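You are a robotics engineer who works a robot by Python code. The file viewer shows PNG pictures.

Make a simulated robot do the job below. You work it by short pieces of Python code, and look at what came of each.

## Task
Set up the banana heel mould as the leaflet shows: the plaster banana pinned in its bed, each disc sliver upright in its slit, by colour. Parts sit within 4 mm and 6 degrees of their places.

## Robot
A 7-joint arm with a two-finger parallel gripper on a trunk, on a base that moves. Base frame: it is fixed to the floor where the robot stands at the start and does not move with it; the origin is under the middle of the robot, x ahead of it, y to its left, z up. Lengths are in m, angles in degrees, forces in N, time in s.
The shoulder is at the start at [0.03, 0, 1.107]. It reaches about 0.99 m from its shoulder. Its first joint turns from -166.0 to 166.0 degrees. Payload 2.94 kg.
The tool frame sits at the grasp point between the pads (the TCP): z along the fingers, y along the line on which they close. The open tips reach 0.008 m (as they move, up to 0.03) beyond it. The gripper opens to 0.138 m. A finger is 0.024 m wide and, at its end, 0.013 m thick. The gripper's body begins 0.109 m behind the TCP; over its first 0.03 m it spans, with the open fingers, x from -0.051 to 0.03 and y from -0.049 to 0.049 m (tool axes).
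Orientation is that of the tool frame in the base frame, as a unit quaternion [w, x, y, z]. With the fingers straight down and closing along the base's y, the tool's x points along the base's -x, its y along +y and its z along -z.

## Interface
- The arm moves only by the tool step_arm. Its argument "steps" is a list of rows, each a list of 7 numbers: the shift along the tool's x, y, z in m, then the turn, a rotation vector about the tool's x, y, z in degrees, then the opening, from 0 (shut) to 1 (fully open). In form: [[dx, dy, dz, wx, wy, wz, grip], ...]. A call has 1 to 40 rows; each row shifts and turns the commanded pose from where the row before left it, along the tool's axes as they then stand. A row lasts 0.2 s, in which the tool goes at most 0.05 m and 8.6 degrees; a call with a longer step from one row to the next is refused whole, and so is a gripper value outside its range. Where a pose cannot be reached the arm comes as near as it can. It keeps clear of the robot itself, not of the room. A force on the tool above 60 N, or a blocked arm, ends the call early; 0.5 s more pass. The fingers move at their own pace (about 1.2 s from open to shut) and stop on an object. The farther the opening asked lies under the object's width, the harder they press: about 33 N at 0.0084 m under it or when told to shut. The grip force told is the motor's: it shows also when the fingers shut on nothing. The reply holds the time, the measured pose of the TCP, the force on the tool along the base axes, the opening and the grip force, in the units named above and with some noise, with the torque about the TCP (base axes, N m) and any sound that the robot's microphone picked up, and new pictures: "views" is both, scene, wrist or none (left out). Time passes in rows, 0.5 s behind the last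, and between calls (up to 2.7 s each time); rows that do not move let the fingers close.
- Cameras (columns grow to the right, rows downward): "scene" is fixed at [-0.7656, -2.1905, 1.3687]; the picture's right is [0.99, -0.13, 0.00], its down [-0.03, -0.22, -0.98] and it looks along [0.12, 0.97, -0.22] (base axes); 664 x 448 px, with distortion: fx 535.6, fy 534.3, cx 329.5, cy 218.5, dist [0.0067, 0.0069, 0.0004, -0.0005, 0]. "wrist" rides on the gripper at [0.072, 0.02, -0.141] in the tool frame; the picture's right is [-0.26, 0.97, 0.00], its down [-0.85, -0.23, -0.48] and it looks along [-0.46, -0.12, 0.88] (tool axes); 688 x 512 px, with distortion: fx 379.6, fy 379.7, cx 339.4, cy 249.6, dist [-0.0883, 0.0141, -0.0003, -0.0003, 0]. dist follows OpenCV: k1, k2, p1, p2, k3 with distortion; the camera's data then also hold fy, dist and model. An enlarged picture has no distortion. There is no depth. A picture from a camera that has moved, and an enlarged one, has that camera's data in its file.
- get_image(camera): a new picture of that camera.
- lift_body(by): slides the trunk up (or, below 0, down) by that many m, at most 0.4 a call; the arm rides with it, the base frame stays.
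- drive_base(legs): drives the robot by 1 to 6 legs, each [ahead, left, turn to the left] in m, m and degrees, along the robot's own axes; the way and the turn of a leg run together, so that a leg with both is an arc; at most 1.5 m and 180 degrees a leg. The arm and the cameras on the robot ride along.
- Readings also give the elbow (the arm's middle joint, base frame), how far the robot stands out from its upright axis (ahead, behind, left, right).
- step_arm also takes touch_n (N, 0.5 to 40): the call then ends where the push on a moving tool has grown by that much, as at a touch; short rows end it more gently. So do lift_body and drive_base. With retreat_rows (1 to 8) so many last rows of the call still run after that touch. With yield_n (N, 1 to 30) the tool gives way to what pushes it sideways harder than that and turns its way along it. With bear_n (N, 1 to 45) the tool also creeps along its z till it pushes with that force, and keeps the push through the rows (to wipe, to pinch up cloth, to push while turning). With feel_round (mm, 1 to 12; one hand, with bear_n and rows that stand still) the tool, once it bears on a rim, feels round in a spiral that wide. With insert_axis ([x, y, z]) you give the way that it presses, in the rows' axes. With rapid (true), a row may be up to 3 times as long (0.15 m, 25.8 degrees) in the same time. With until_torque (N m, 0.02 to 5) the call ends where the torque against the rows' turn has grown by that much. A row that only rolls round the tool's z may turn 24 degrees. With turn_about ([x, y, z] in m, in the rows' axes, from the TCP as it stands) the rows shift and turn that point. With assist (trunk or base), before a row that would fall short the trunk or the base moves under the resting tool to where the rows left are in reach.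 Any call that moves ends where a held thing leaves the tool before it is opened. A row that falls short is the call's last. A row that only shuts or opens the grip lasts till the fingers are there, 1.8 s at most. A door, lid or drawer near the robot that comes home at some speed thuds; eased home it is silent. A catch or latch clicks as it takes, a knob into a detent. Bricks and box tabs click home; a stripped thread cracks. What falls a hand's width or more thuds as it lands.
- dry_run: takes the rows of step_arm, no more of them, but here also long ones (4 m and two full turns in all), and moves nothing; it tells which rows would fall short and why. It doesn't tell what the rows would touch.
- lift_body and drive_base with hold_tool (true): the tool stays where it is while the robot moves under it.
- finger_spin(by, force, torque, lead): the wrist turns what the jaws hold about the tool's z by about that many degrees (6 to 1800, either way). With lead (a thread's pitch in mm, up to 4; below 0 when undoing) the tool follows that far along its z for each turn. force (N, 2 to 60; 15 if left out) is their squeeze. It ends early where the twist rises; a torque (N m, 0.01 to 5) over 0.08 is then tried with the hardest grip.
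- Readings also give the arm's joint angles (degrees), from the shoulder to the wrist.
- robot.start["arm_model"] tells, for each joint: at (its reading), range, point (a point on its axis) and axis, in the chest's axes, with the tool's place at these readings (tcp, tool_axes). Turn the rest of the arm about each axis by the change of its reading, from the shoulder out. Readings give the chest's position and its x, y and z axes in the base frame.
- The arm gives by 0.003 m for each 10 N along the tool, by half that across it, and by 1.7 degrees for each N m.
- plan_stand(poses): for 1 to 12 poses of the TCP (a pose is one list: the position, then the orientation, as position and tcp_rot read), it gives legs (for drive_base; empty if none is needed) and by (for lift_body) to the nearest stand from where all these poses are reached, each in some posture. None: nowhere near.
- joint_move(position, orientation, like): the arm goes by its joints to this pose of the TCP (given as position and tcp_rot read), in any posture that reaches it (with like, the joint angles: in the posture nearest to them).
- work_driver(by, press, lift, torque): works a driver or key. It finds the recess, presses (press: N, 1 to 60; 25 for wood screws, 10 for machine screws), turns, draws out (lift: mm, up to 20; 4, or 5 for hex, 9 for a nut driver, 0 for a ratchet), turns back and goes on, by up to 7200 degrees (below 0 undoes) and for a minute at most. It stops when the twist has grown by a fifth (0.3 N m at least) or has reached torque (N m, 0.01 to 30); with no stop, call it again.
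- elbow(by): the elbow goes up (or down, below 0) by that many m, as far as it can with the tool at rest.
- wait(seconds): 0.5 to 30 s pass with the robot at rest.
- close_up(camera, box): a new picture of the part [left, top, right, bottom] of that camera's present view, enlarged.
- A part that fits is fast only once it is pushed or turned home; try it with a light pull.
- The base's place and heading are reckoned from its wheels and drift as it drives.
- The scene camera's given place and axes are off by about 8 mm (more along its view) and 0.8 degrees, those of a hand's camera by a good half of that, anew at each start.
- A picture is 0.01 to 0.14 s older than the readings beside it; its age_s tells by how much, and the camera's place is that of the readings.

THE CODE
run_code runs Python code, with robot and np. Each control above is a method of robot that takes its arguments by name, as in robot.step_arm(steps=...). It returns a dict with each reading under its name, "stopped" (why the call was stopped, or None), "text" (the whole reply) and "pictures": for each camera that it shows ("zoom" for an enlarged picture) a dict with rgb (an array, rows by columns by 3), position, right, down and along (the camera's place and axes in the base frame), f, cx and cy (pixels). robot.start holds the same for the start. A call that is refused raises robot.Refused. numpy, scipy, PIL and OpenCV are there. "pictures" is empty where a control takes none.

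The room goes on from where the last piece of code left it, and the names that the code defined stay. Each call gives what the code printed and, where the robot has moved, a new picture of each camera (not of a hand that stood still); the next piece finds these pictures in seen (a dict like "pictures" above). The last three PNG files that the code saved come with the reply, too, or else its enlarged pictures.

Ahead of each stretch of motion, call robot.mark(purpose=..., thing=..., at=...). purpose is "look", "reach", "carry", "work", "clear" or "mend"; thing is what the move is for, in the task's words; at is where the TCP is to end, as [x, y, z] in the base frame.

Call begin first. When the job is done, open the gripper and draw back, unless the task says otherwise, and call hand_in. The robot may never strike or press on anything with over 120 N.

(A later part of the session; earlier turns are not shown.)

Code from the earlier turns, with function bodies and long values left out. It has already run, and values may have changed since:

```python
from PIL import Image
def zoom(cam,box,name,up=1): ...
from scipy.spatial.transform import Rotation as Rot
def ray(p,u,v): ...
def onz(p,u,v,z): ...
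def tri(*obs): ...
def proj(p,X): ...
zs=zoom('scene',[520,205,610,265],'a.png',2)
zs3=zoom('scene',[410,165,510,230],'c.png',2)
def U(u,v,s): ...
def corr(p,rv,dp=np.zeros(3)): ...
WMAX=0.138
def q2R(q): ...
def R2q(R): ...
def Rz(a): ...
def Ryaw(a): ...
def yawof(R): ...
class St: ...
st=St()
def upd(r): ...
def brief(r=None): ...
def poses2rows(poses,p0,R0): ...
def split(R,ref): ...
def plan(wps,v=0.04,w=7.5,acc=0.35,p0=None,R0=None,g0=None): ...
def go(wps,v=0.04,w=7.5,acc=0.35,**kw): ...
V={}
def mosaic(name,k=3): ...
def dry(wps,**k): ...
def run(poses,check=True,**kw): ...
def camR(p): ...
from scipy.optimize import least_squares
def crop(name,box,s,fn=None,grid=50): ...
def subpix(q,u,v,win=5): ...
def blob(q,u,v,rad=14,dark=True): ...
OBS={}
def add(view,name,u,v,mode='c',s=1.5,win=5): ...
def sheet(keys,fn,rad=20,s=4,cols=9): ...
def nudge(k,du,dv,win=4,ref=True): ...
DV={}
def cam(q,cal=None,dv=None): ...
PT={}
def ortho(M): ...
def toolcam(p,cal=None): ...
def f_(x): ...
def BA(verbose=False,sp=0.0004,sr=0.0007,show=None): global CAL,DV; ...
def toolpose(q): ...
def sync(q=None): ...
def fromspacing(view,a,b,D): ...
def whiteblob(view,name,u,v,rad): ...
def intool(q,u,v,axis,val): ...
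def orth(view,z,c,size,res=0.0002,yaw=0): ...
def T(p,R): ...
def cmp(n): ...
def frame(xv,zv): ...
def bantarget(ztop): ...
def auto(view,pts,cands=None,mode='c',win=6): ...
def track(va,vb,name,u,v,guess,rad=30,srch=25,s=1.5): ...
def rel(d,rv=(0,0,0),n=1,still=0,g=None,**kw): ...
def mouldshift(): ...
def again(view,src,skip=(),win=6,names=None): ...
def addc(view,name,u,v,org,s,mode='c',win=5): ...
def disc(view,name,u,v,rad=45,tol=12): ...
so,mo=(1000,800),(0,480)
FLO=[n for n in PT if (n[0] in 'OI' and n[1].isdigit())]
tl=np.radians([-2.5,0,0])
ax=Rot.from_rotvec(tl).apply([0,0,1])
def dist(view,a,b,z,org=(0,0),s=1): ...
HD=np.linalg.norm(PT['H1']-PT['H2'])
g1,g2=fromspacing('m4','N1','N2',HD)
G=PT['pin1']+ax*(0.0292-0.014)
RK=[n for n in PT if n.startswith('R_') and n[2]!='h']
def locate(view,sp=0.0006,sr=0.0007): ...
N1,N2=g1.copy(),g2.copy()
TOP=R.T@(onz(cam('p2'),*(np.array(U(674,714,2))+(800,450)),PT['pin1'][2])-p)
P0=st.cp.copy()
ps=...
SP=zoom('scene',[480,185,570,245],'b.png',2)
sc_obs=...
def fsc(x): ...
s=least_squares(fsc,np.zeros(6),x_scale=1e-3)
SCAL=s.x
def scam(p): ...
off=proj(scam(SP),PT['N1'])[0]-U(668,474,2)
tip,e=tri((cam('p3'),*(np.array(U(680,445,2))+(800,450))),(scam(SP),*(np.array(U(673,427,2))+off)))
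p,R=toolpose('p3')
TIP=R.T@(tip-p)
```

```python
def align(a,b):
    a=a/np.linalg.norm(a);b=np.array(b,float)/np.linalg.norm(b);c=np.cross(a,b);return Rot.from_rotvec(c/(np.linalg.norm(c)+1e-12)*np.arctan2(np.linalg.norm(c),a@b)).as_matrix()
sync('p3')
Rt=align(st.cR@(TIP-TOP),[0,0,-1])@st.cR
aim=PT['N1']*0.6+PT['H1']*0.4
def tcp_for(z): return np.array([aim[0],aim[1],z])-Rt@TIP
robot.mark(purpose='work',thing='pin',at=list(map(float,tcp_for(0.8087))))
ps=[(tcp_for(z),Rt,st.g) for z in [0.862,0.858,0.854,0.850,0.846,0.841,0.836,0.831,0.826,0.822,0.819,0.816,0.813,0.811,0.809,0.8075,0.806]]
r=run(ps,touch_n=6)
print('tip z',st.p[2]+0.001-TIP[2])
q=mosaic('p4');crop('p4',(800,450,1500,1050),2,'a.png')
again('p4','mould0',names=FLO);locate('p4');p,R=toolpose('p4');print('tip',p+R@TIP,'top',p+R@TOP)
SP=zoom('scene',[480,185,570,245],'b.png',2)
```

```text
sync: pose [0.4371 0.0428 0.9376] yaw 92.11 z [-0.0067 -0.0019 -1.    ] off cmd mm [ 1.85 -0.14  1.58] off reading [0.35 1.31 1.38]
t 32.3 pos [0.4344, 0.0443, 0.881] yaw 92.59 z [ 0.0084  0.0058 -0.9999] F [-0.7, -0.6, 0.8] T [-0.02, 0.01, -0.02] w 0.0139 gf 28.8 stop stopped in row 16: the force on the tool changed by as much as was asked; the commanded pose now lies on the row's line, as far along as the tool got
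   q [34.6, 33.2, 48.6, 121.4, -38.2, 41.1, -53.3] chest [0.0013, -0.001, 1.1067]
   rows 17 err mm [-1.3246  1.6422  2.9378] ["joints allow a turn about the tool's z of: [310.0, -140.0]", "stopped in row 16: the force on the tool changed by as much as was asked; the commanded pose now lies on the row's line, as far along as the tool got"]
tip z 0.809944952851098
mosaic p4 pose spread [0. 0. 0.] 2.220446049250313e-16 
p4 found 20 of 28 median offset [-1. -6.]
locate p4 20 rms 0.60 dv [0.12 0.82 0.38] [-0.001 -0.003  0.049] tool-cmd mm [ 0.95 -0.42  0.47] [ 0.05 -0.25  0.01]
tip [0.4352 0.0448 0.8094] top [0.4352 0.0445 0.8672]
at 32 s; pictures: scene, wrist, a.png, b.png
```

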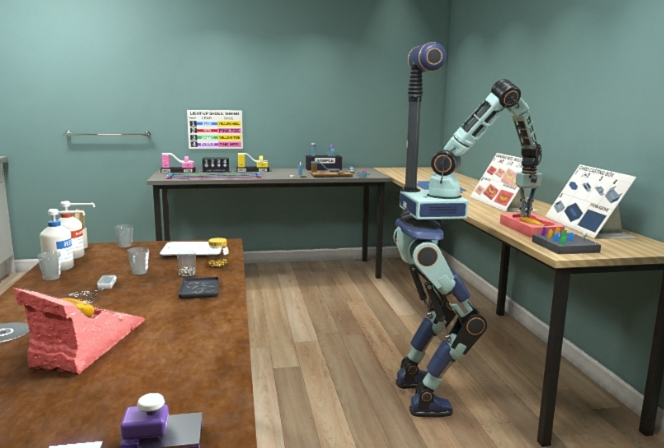

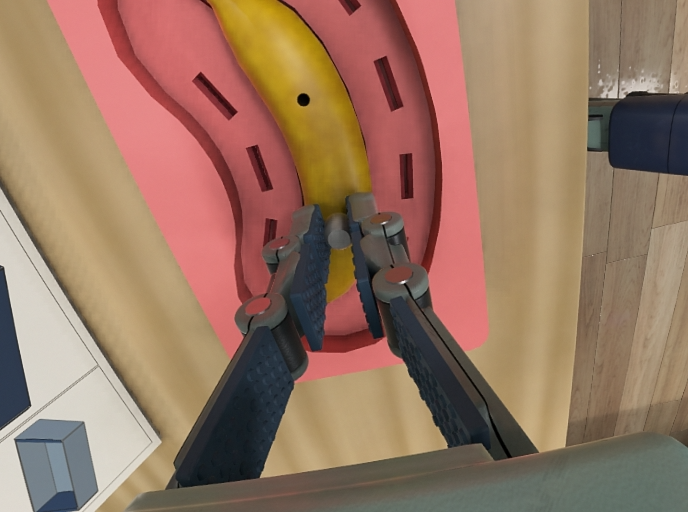

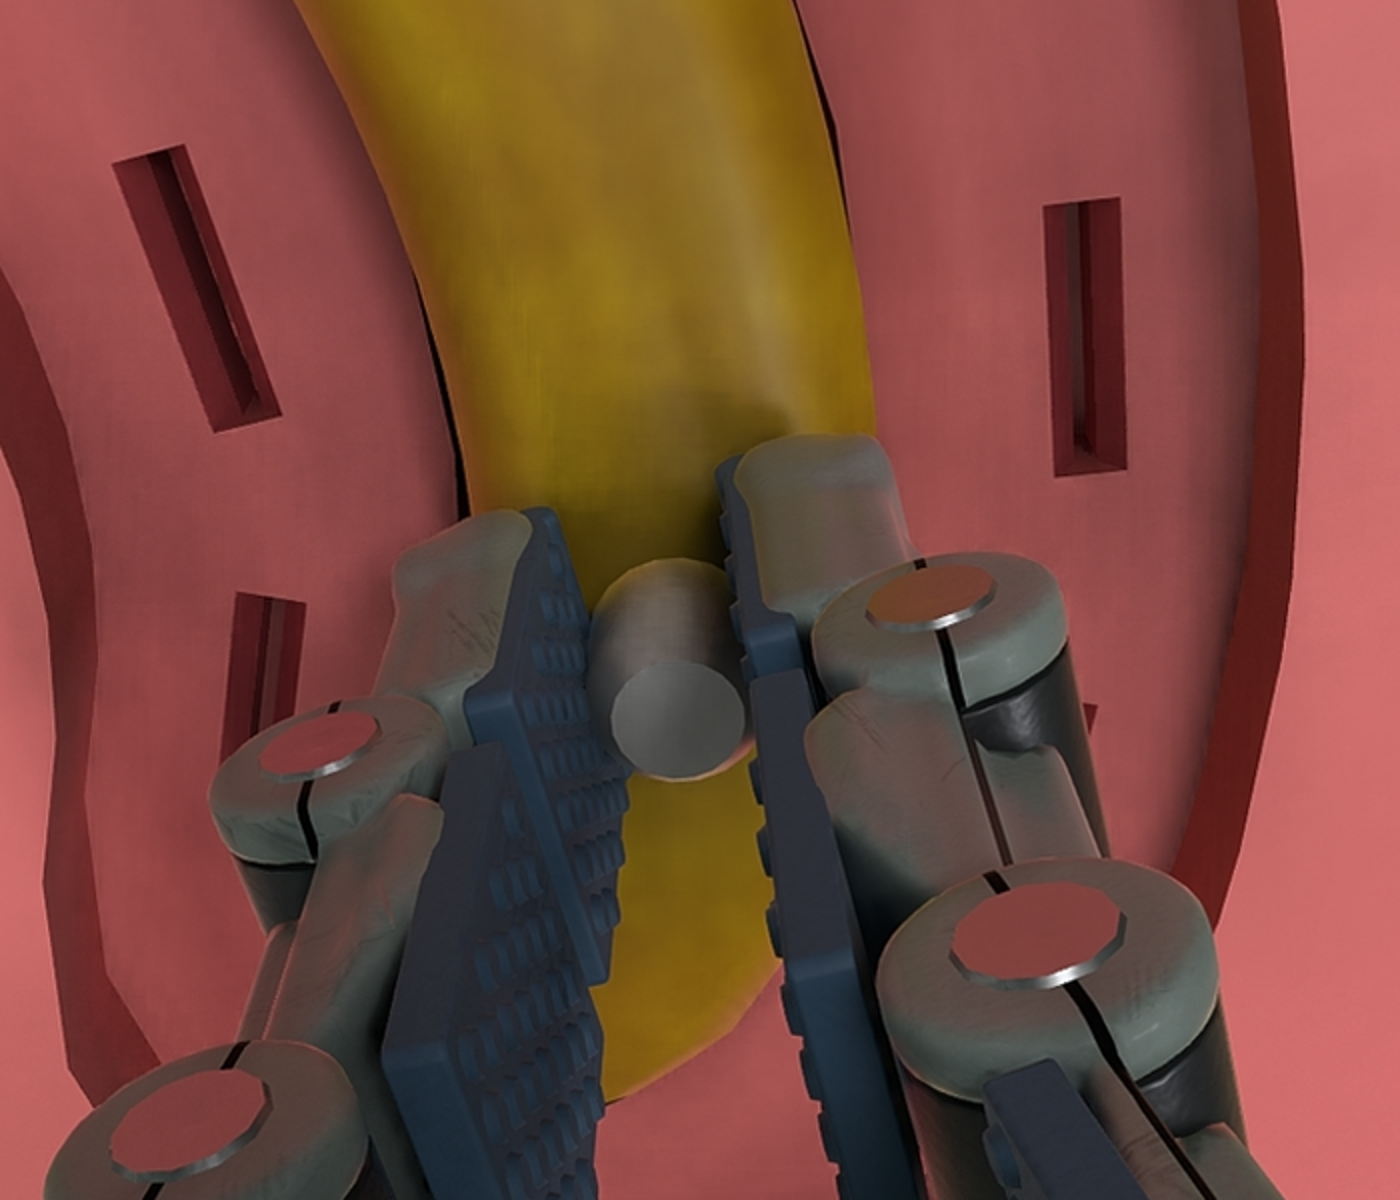

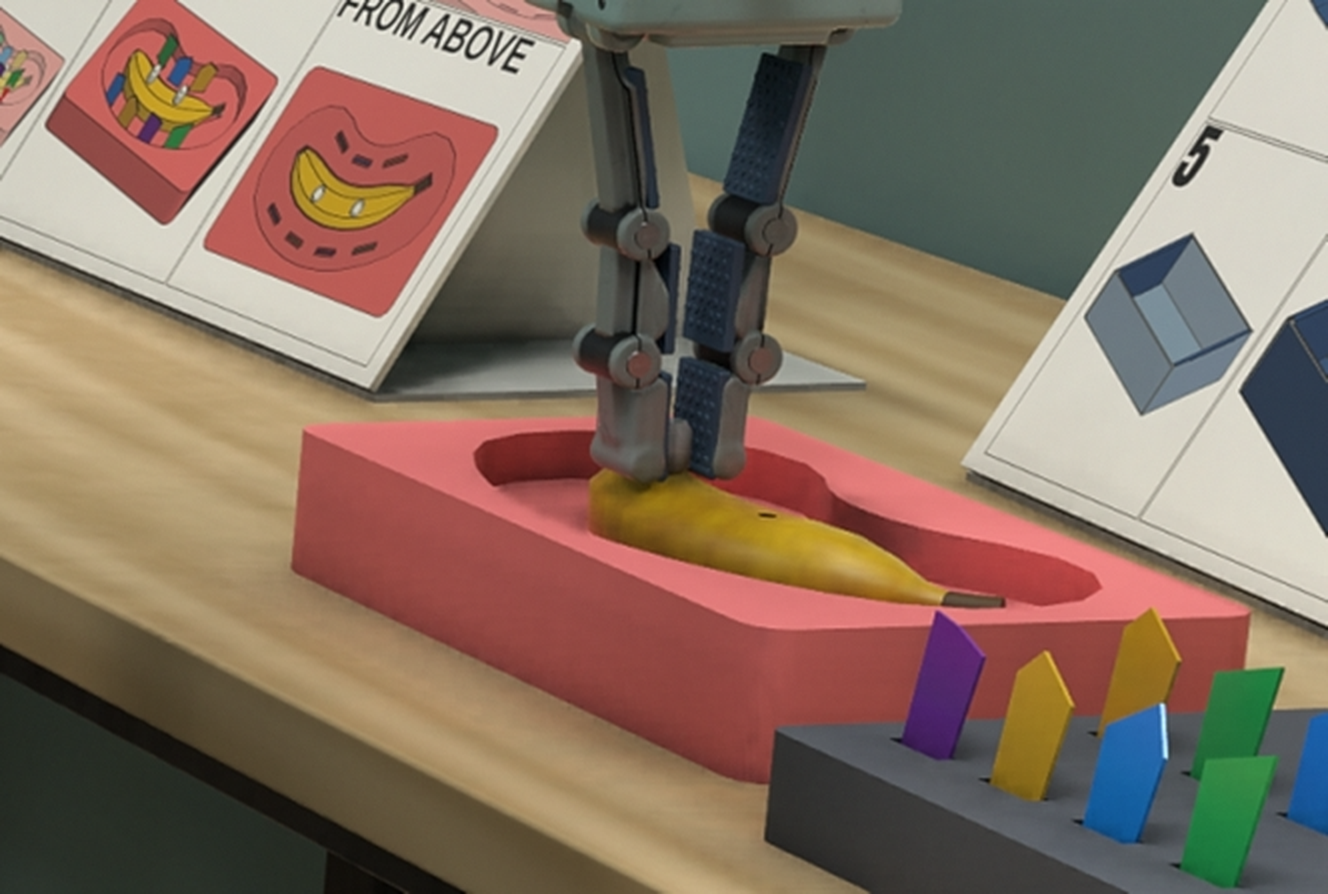

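```python
robot.mark(purpose='work',thing='pin',at=list(map(float,st.cp)))
r=rel([0,0,-0.006],n=4,touch_n=14)
print(r['text'])
z0=st.p[2]
r=rel([0,0,0.004],n=4,still=2,touch_n=30) if False else None
```

```text
t 33.4 pos [0.4346, 0.0443, 0.8808] yaw 92.59 z [ 0.0084  0.0058 -0.9999] F [-1.5, 0.8, 11.3] T [-0.02, 0.18, 0.02] w 0.0139 gf 28.6 stop None
   q [34.4, 33.5, 48.4, 121.1, -38.3, 41.2, -53.3] chest [-0.0011, -0.0002, 1.1066]
   rows 4 err mm [0.2 0.  5.8] ["joints allow a turn about the tool's z of: [310.0, -140.0]"]
time_s: 33.4
position: [0.4346, 0.0443, 0.8808]
tcp_rot: [-0.005, 0.723, -0.691, 0.001]
ft_force: [-1.5, 0.8, 11.3]
ft_torque: [-0.02, 0.18, 0.02]
width: 0.0139
grip_force: 28.6
joint angles: [34.4, 33.5, 48.4, 121.1, -38.3, 41.2, -53.3]
elbow: [0.2229, -0.1028, 1.3916]
joints allow a turn about the tool's z of: [310.0, -140.0]
trunk travel left (down, up): [-0.327, 0.127]
robot x, y, heading: [-0.0016, 0.0014, 0.1]
stands out: [0.487, 0.283, 0.283, 0.283]
chest position: [-0.0011, -0.0002, 1.1066]
chest axes: [[1.0, 0.0001, 0.0012], [-0.0001, 1.0, 0.0], [-0.0012, 0.0, 1.0]]
at 33 s; pictures: scene, wrist
```

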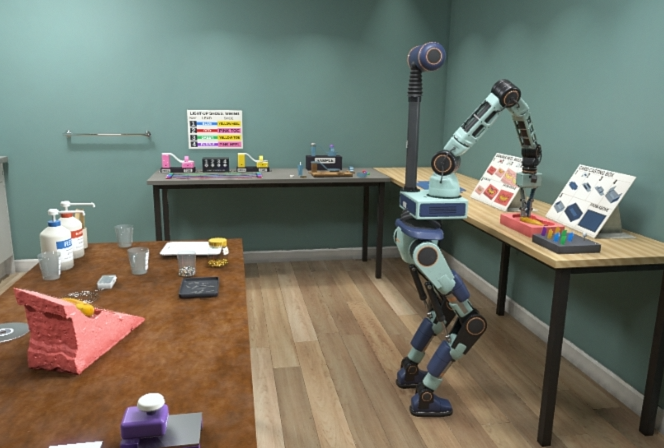

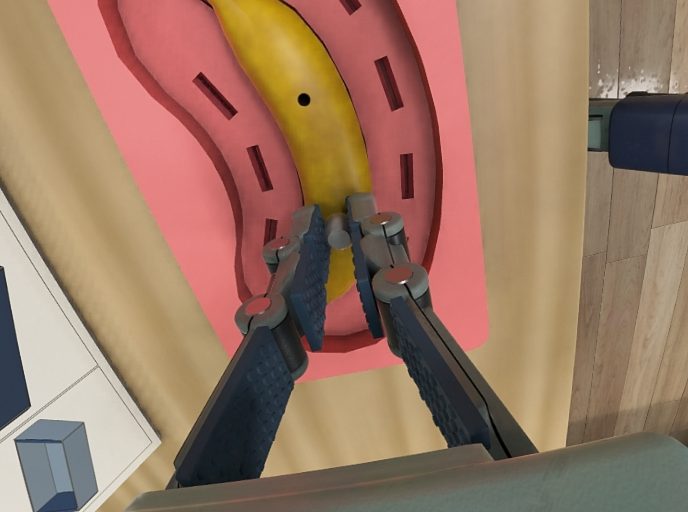

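```python
r=rel([0,0,0.0078],n=3,still=3)
def quick(name,names=None):
    q=mosaic(name);again(name,'mould0',names=FLO);locate(name);return toolpose(name)
p,R=quick('p5');print('tip',p+R@TIP);crop('p5',(800,450,1500,1050),1,'a.png')
```

```text
t 34.6 pos [0.4362, 0.0443, 0.8823] yaw 92.59 z [ 0.0112  0.0059 -0.9999] F [0.2, 0.7, -0.3] T [-0.02, 0.03, -0.01] w 0.0139 gf 28.3 stop None
   q [34.7, 33.0, 48.7, 121.3, -37.9, 41.3, -53.5] chest [0.0011, 0.001, 1.1069]
   rows 6 err mm [ 1.8  0.  -0.5] ['mean force: [-0.14, -0.29, 0.0]', "joints allow a turn about the tool's z of: [310.0, -140.0]"]
mosaic p5 pose spread [0. 0. 0.] 2.220446049250313e-16 
p5 found 21 of 28 median offset [-2.  4.]
locate p5 21 rms 0.58 dv [-0.37 -0.62  0.54] [-0.02  -0.002  0.015] tool-cmd mm [ 1.33 -0.43  0.61] [ 0.06 -0.16  0.03]
tip [0.4355 0.0448 0.8114]
at 35 s; pictures: scene, wrist, a.png
```

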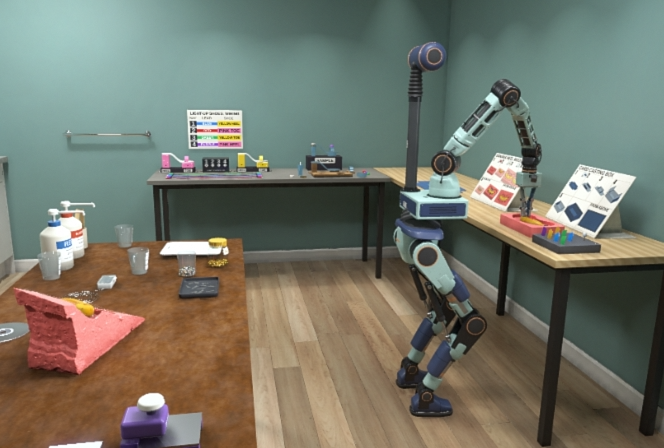

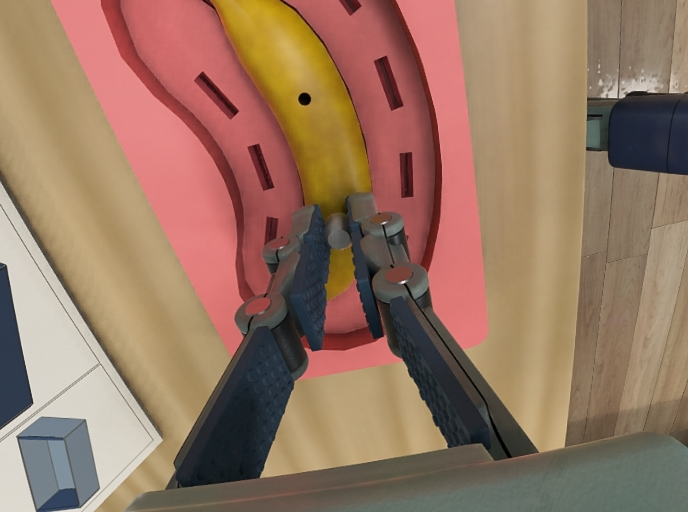

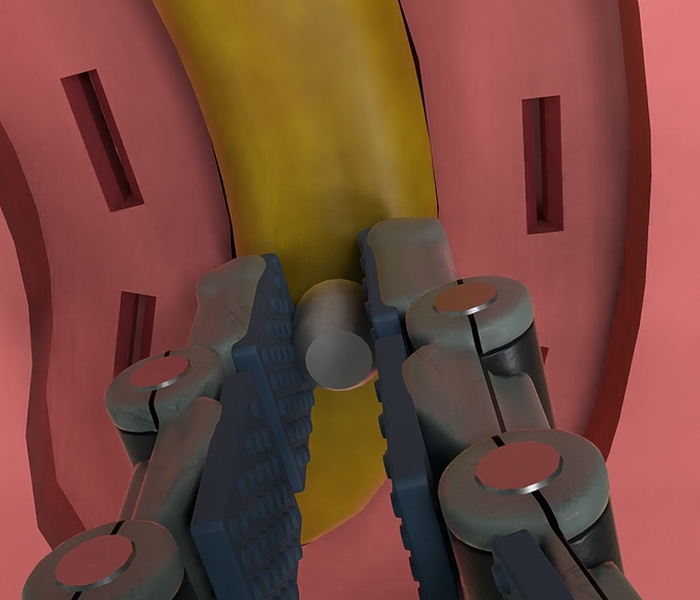

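```python
robot.mark(purpose='work',thing='pin',at=[0.4355,0.0435,0.881])
r=rel([0.0003,-0.0007,0.014],n=3)
P0=st.cp.copy()
ps=[(P0-[0,0,z],st.cR,st.g) for z in np.arange(0.002,0.0181,0.002)]
r=run(ps,touch_n=1.0)
p,R=quick('p6');print('tip',p+R@TIP,'top',p+R@TOP,PT['H1']);crop('p6',(800,450,1500,1050),1,'a.png')
```

```text
t 35.5 pos [0.4362, 0.042, 0.8972] yaw 92.59 z [ 0.0112  0.0059 -0.9999] F [-0.4, -0.5, 0.0] T [-0.03, -0.01, -0.01] w 0.0139 gf 28.8 stop None
   q [36.5, 31.3, 50.6, 121.1, -35.8, 42.9, -55.4] chest [0.001, 0.001, 1.1069]
   rows 3 err mm [ 1.5 -1.6  0.4] ["joints allow a turn about the tool's z of: [310.0, -140.0]"]
t 36.6 pos [0.4361, 0.0422, 0.8959] yaw 92.59 z [ 0.0112  0.0059 -0.9999] F [-0.4, 0.5, -1.1] T [0.0, 0.0, -0.02] w 0.0139 gf 28.7 stop stopped in row 3: the force on the tool changed by as much as was asked; the commanded pose now lies on the row's line, as far along as the tool got
   q [36.2, 31.6, 50.3, 120.9, -36.0, 42.8, -55.3] chest [0.0011, 0.001, 1.1069]
   rows 9 err mm [ 1.4 -1.4 17.1] ["joints allow a turn about the tool's z of: [310.0, -140.0]", "stopped in row 3: the force on the tool changed by as much as was asked; the commanded pose now lies on the row's line, as far along as the tool got"]
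mosaic p6 pose spread [0. 0. 0.] 3.3306690738754696e-16 
p6 found 20 of 28 median offset [ 4. -1.]
locate p6 20 rms 0.55 dv [0.72 0.05 0.47] [-0.006 -0.01   0.057] tool-cmd mm [ 0.14 -0.04  0.4 ] [ 0.07 -0.12  0.  ]
tip [0.4361 0.0431 0.8242] top [0.4361 0.0428 0.882 ] [0.4358 0.0437 0.8187]
at 37 s; pictures: scene, wrist, a.png
```

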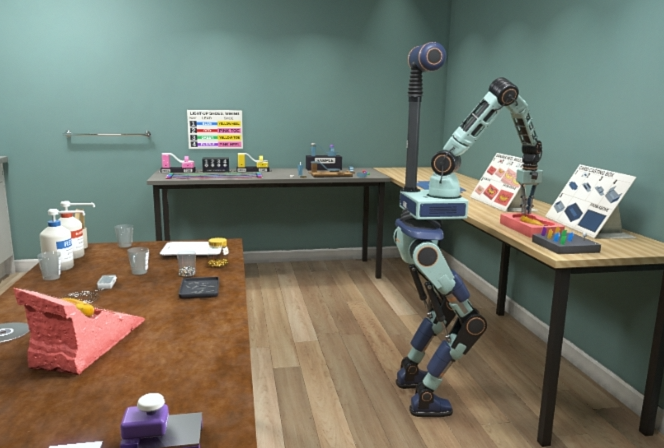

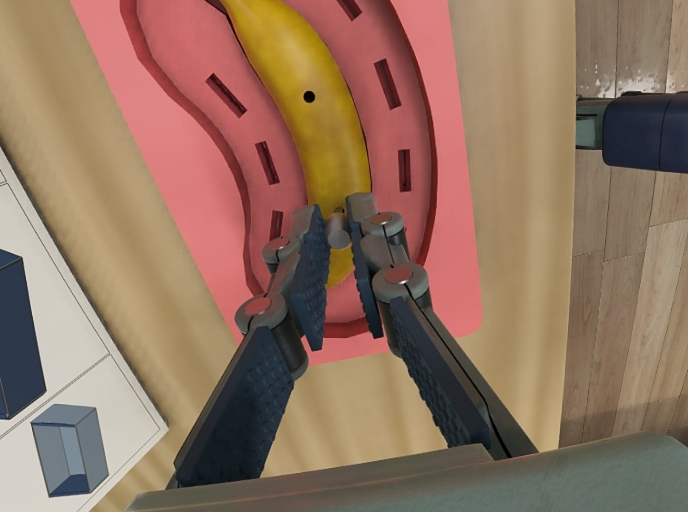

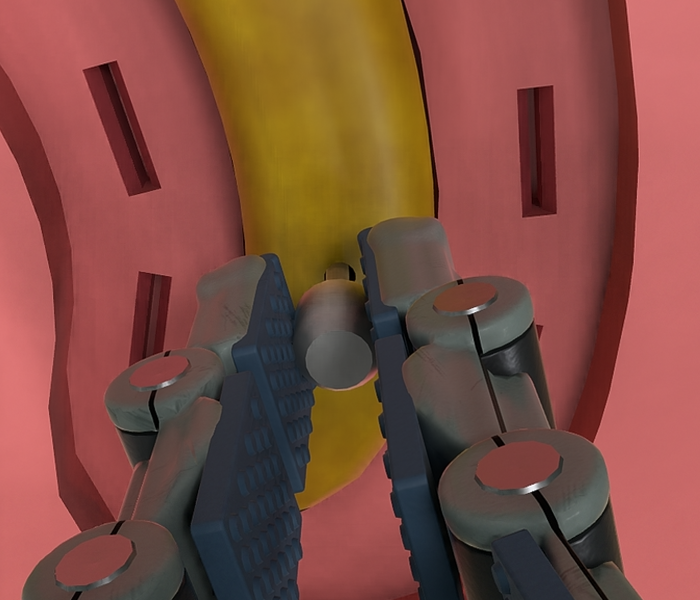

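```python
P0=st.cp.copy()
ps=[(P0+[0,0.0003,-z],st.cR,st.g) for z in np.arange(0.002,0.0181,0.002)]
r=run(ps,touch_n=2.0)
p,R=quick('p7');print('tip',p+R@TIP,'top',p+R@TOP,PT['H1']);crop('p7',(800,450,1500,1050),1,'a.png')
```

```text
t 39.0 pos [0.434, 0.0442, 0.8806] yaw 92.59 z [ 0.0112  0.0059 -0.9999] F [-0.4, 0.0, 1.2] T [0.01, 0.02, -0.02] w 0.0139 gf 28.5 stop stopped in row 9: the force on the tool changed by as much as was asked; the commanded pose now lies on the row's line, as far along as the tool got
   q [34.3, 33.0, 48.2, 121.4, -38.0, 40.9, -53.5] chest [0.0011, 0.001, 1.1069]
   rows 9 err mm [-2.1  1.7  2.7] ["joints allow a turn about the tool's z of: [310.0, -140.0]", "stopped in row 9: the force on the tool changed by as much as was asked; the commanded pose now lies on the row's line, as far along as the tool got"]
mosaic p7 pose spread [0. 0. 0.] 3.3306690738754696e-16 
p7 found 20 of 28 median offset [ 2. -2.]
locate p7 20 rms 0.55 dv [0.38 0.03 0.93] [-0.005 -0.006 -0.009] tool-cmd mm [ 1.44 -0.46  0.88] [ 0.02 -0.07  0.05]
tip [0.4353 0.0447 0.8094] top [0.4353 0.0444 0.8672] [0.4358 0.0437 0.8187]
at 39 s; pictures: scene, wrist, a.png
```

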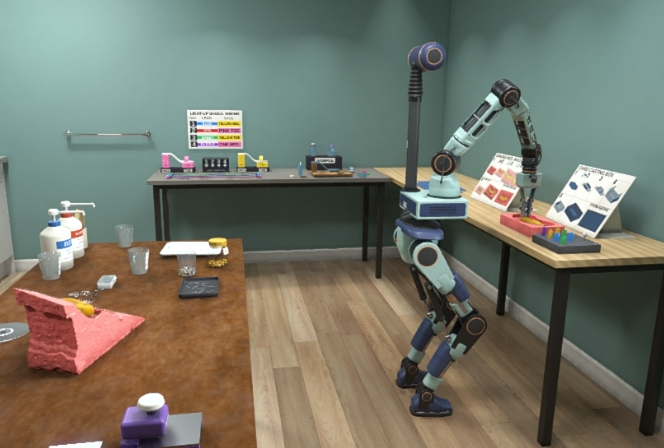

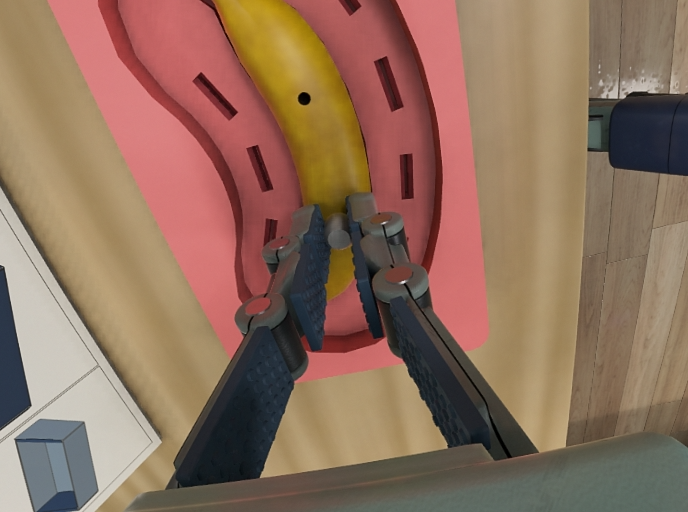

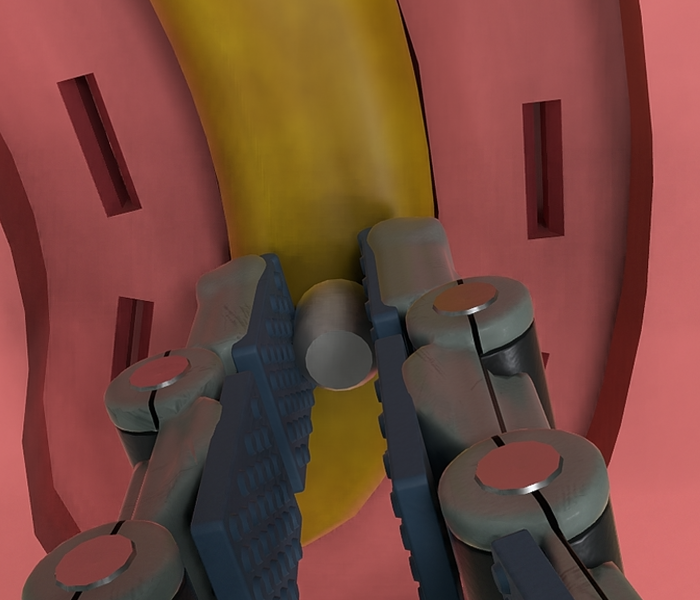

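```python
sync('p7');P0=st.cp.copy();R0=st.cR.copy()
robot.mark(purpose='work',thing='pin',at=list(map(float,P0)))
r=run([(P0-[0,0,z],R0,st.g) for z in (0.004,0.008)])
robot.mark(purpose='clear',thing='pin',at=list(map(float,P0+[0,0,0.03])))
ps=[(P0-[0,0,0.004],R0,st.g),(P0-[0,0,0.0003],R0,st.g),(P0-[0,0,0.0003],R0,0.028/WMAX)]
r=run(ps)
G=PT['pin2']+ax*(0.0292-0.0135)
robot.mark(purpose='reach',thing='pin',at=list(map(float,G)))
ps=plan([(P0+[0,-0.001,0.03],92.5,0.028),([0.47,-0.14,0.93],(92.5,tl/2),0.028),(G+ax*0.022,(92.5,tl),0.028)],acc=0.3)
r=run(ps+[ps[-1]])
q=mosaic('q1');Image.fromarray(q['rgb']).resize((1520,1120),Image.LANCZOS).save('a.png')
again('q1','p1',names=[n for n in RK if ('p1',n) in OBS]);locate('q1')
SP=zoom('scene',[500,190,600,257],'b.png',2)
print(proj(cam('q1'),PT['pin2'])/1.5)
```

```text
sync: pose [0.4354 0.0437 0.8815] yaw 92.64 z [ 0.0124  0.0063 -0.9999] off cmd mm [ 1.44 -0.46  0.88] off reading [ 1.44 -0.46  0.88]
t 39.6 pos [0.434, 0.0443, 0.8803] yaw 92.59 z [ 0.0112  0.0031 -0.9999] F [-2.3, -0.4, 23.0] T [-0.15, 0.13, -0.04] w 0.0139 gf 28.2 stop None
   q [33.7, 33.3, 47.8, 121.2, -38.3, 41.1, -53.2] chest [-0.0023, -0.0011, 1.1077]
   rows 2 err mm [-1.4443  0.5588  6.8174] ["joints allow a turn about the tool's z of: [310.0, -140.0]"]
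t 40.6 pos [0.4359, 0.0433, 0.88] yaw 92.27 z [ 0.0098  0.0044 -0.9999] F [-0.4, 0.7, -0.7] T [0.01, 0.04, 0.03] w 0.0275 gf 0.1 stop None
   q [34.2, 33.1, 47.9, 121.4, -37.9, 40.8, -53.4] chest [-0.0002, -0.0001, 1.1065]
   rows 3 err mm [ 0.4557 -0.4412 -1.1826] ["joints allow a turn about the tool's z of: [310.0, -140.0]"]
t 43.5 pos [0.5015, -0.3029, 0.8994] yaw 92.27 z [ 0.0023 -0.0438 -0.999 ] F [0.2, -0.8, 0.0] T [-0.01, 0.0, 0.0] w 0.0275 gf 0.1 stop None
   q [59.6, 47.8, 42.8, 88.1, -39.0, 58.3, -97.7] chest [-0.0004, -0.0002, 1.1069]
   rows 14 err mm [-2.8561 -2.9166 -0.7722] ["joints allow a turn about the tool's z of: [330.0, -90.0]"]
mosaic q1 pose spread [0. 0. 0.] 3.3306690738754696e-16 
q1 found 6 of 8 median offset [-4. -3.]
locate q1 6 rms 0.16 dv [-0.66  0.46  0.44] [0.01  0.009 0.008] tool-cmd mm [-2.33 -2.3  -0.1 ] [ 0.06 -0.1  -0.12]
[[748.9853 504.5823]]
at 43 s; pictures: scene, wrist, a.png, b.png
```

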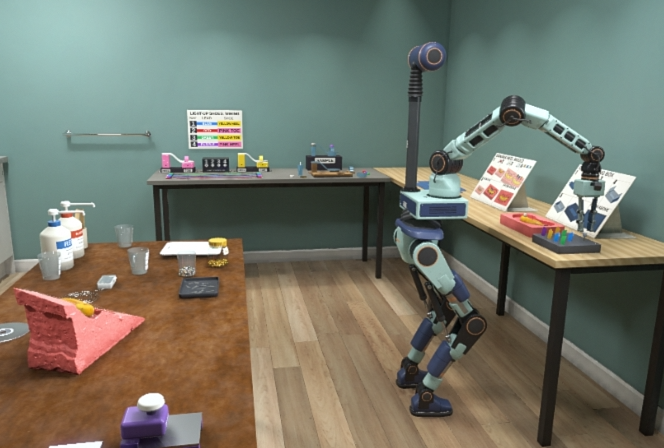

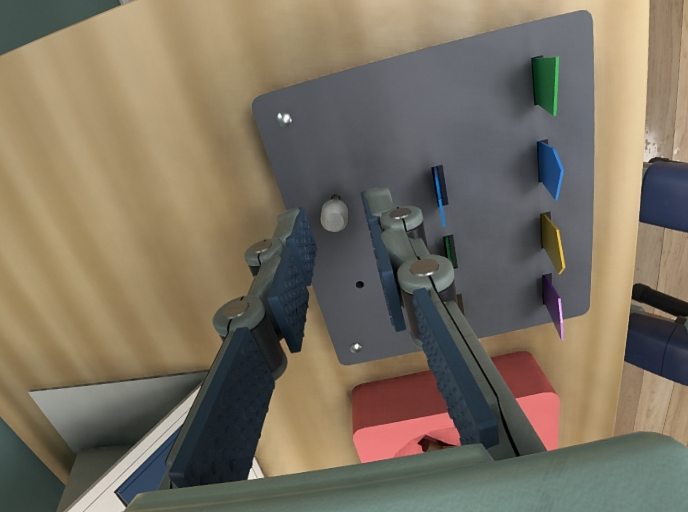

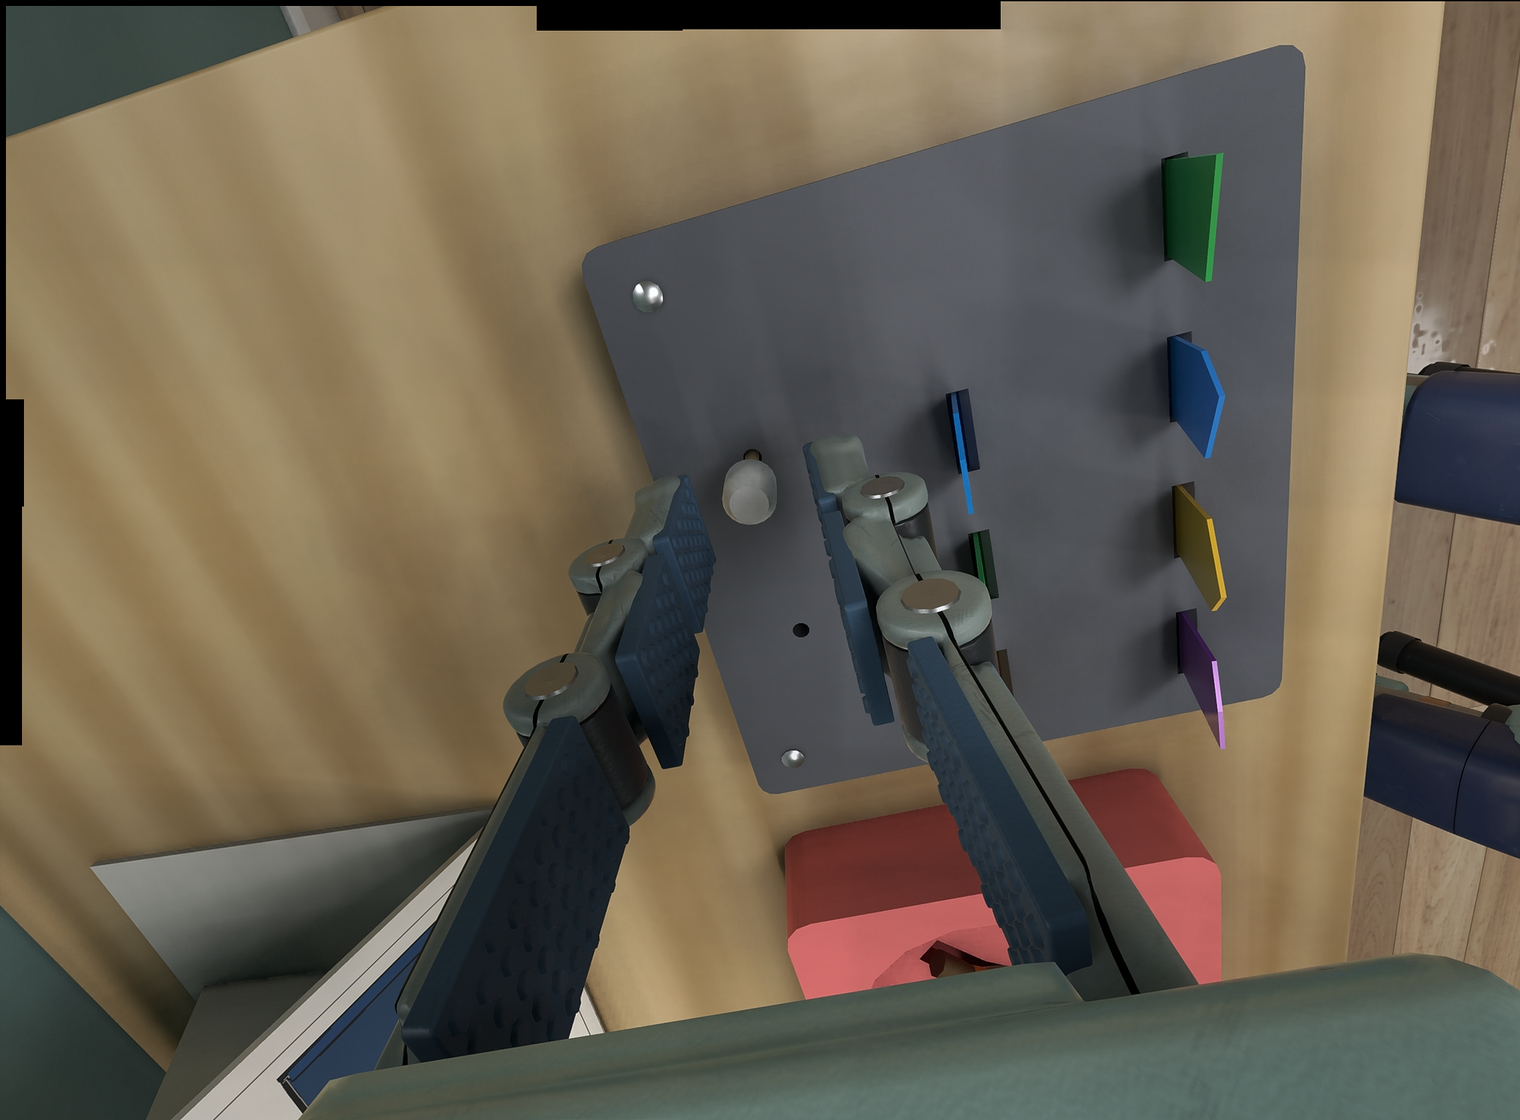

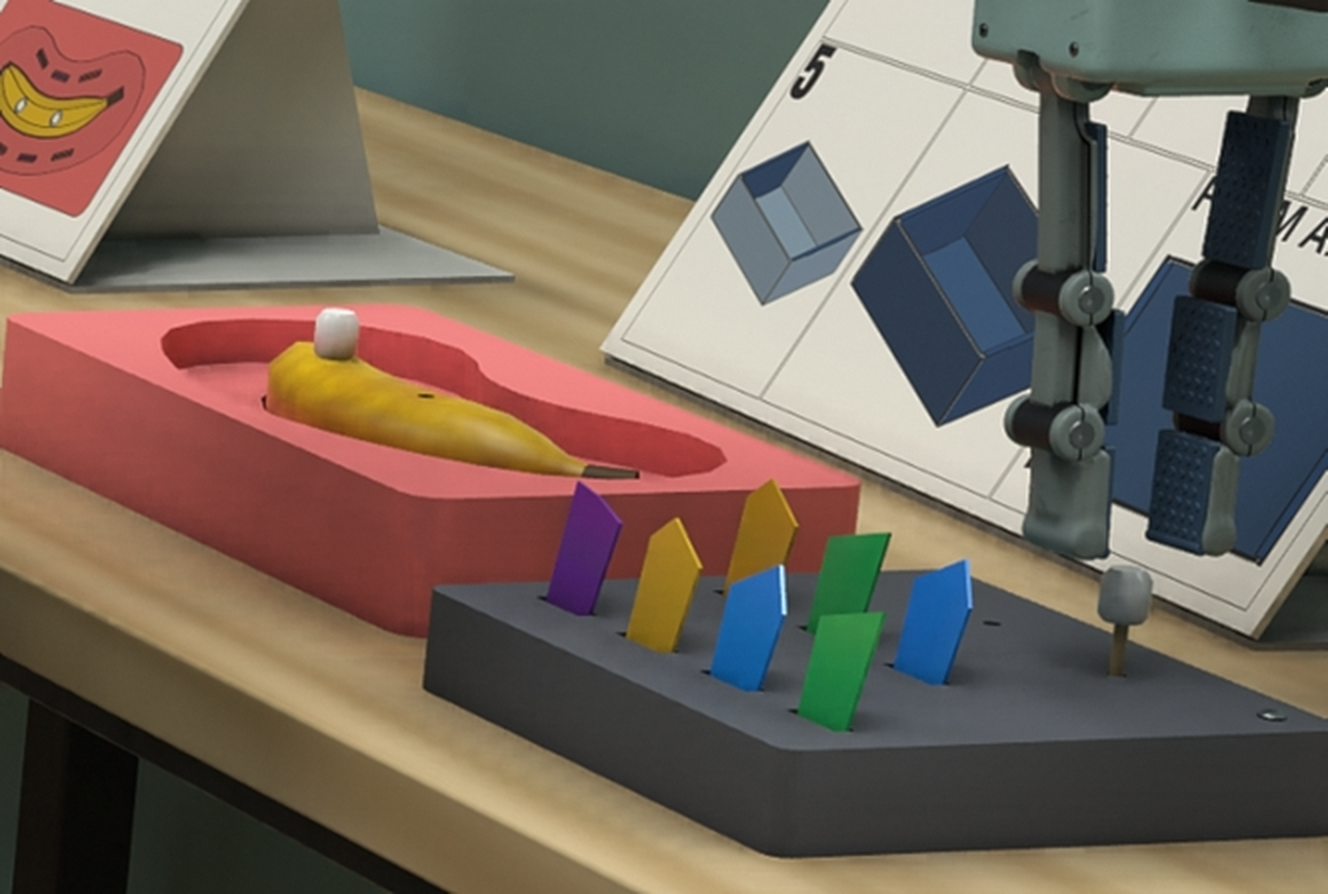

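```python
for n,(a,b) in {'R_G1a':(1188,152),'R_B1a':(1192,331)}.items(): add('q1',n,a,b)
for n,(a,b) in {'S_G1m':(1220,154),'S_G1p':(1208,281),'S_B1m':(1206,350),'S_B1t':(1222,396),'S_B1p':(1208,457),'S_B2p':(971,513)}.items(): add('q1',n,a,b,'m')
for n,a in {'S_G1m':(191,541),'S_G1p':(341,467),'S_B1m':(438,425),'S_B1t':(490,469)}.items(): addc('start',n,*a,so,2.5,'m')
locate('q1');sync('q1')
robot.mark(purpose='reach',thing='pin',at=list(map(float,G)))
Gc=G+[-0.0005,0.0003,0.0003]
ps=plan([(Gc,(92.5,tl),0.025)],v=0.012,acc=0.5)
ps+=[ps[-1],(Gc,ps[-1][1],0.004/WMAX)]
r=run(ps)
q=mosaic('q2');again('q2','q1',names=[n for n in RK if ('q1',n) in OBS]);locate('q2');crop('q2',(800,450,1500,1050),1,'c.png')
assert 0.012<r['width']<0.015
P0=st.cp.copy()
N2=onz(cam('p7'),*blob(V['p7'],*proj(cam('p7'),PT['N2'])[0],rad=32),0.8507);print('N2',N2,(N2-PT['H2'])*1000)
robot.mark(purpose='carry',thing='pin',at=[float(N2[0]),float(N2[1]),0.882])
tv=np.radians([0.2,-0.5,0])
ps=plan([(P0+ax*0.03,(92.5,tl),None),(P0+ax*0.05+[0,0.003,0],(92.5,tl),None),([0.485,-0.16,0.955],(92.5,tl/3),None),([N2[0],N2[1],0.943],(92.5,tv),None),([N2[0],N2[1],0.930],(92.5,tv),None)],acc=0.2)
r=run(ps+[ps[-1]])
q=mosaic('q3');crop('q3',(800,450,1500,1050),2,'a.png')
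again('q3','mould0',names=FLO);locate('q3')
SP=zoom('scene',[480,185,570,245],'b.png',2)
```

```text
locate q1 9 rms 0.32 dv [-0.65  0.53  0.32] [0.01  0.016 0.006] tool-cmd mm [-2.34 -2.24 -0.23] [ 0.06 -0.09 -0.12]
sync: pose [ 0.502  -0.3022  0.8999] yaw 92.38 z [ 0.0016 -0.0426 -0.9991] off cmd mm [-2.34 -2.24 -0.23] off reading [0.52 0.68 0.55]
t 45.1 pos [0.5047, -0.3007, 0.8779] yaw 92.35 z [ 0.0009 -0.0453 -0.999 ] F [0.1, 0.7, -0.7] T [0.02, -0.01, -0.02] w 0.0141 gf 30.9 stop None
   q [59.2, 50.0, 42.7, 88.5, -41.4, 56.6, -95.8] chest [-0.0003, 0.0, 1.1066]
   rows 5 err mm [ 0.8439 -0.057  -0.5931] ['mean force: [0.0, -0.17, 0.18]', "joints allow a turn about the tool's z of: [330.0, -90.0]"]
mosaic q2 pose spread [0. 0. 0.] 3.3306690738754696e-16 
q2 found 7 of 7 median offset [-3.  3.]
locate q2 7 rms 0.22 dv [-0.62 -0.51 -0.06] [-0.013  0.009 -0.002] tool-cmd mm [ 0.53  0.44 -0.08] [-0.08 -0.12 -0.11]
N2 [ 0.437  -0.0148  0.8507] [-1.123  -0.0571 31.9059]
t 48.1 pos [0.4383, -0.0125, 0.9284] yaw 92.35 z [ 0.0042  0.0015 -1.    ] F [0.4, 0.1, 0.0] T [-0.02, 0.02, -0.04] w 0.0141 gf 30.7 stop None
   q [46.4, 28.1, 53.5, 119.3, -31.0, 47.3, -66.6] chest [-0.0003, 0.0, 1.107]
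   rows 14 err mm [ 1.2532  2.3381 -1.6   ] ["joints allow a turn about the tool's z of: [320.0, -130.0]"]
mosaic q3 pose spread [0. 0. 0.] 3.3306690738754696e-16 
q3 found 14 of 28 median offset [-2. -6.]
locate q3 14 rms 0.17 dv [-0.2   1.23  0.39] [ 0.014  0.006 -0.012] tool-cmd mm [ 1.22  2.47 -0.96] [-0.21  0.17 -0.15]
at 48 s; pictures: scene, wrist, c.png, a.png, b.png
```

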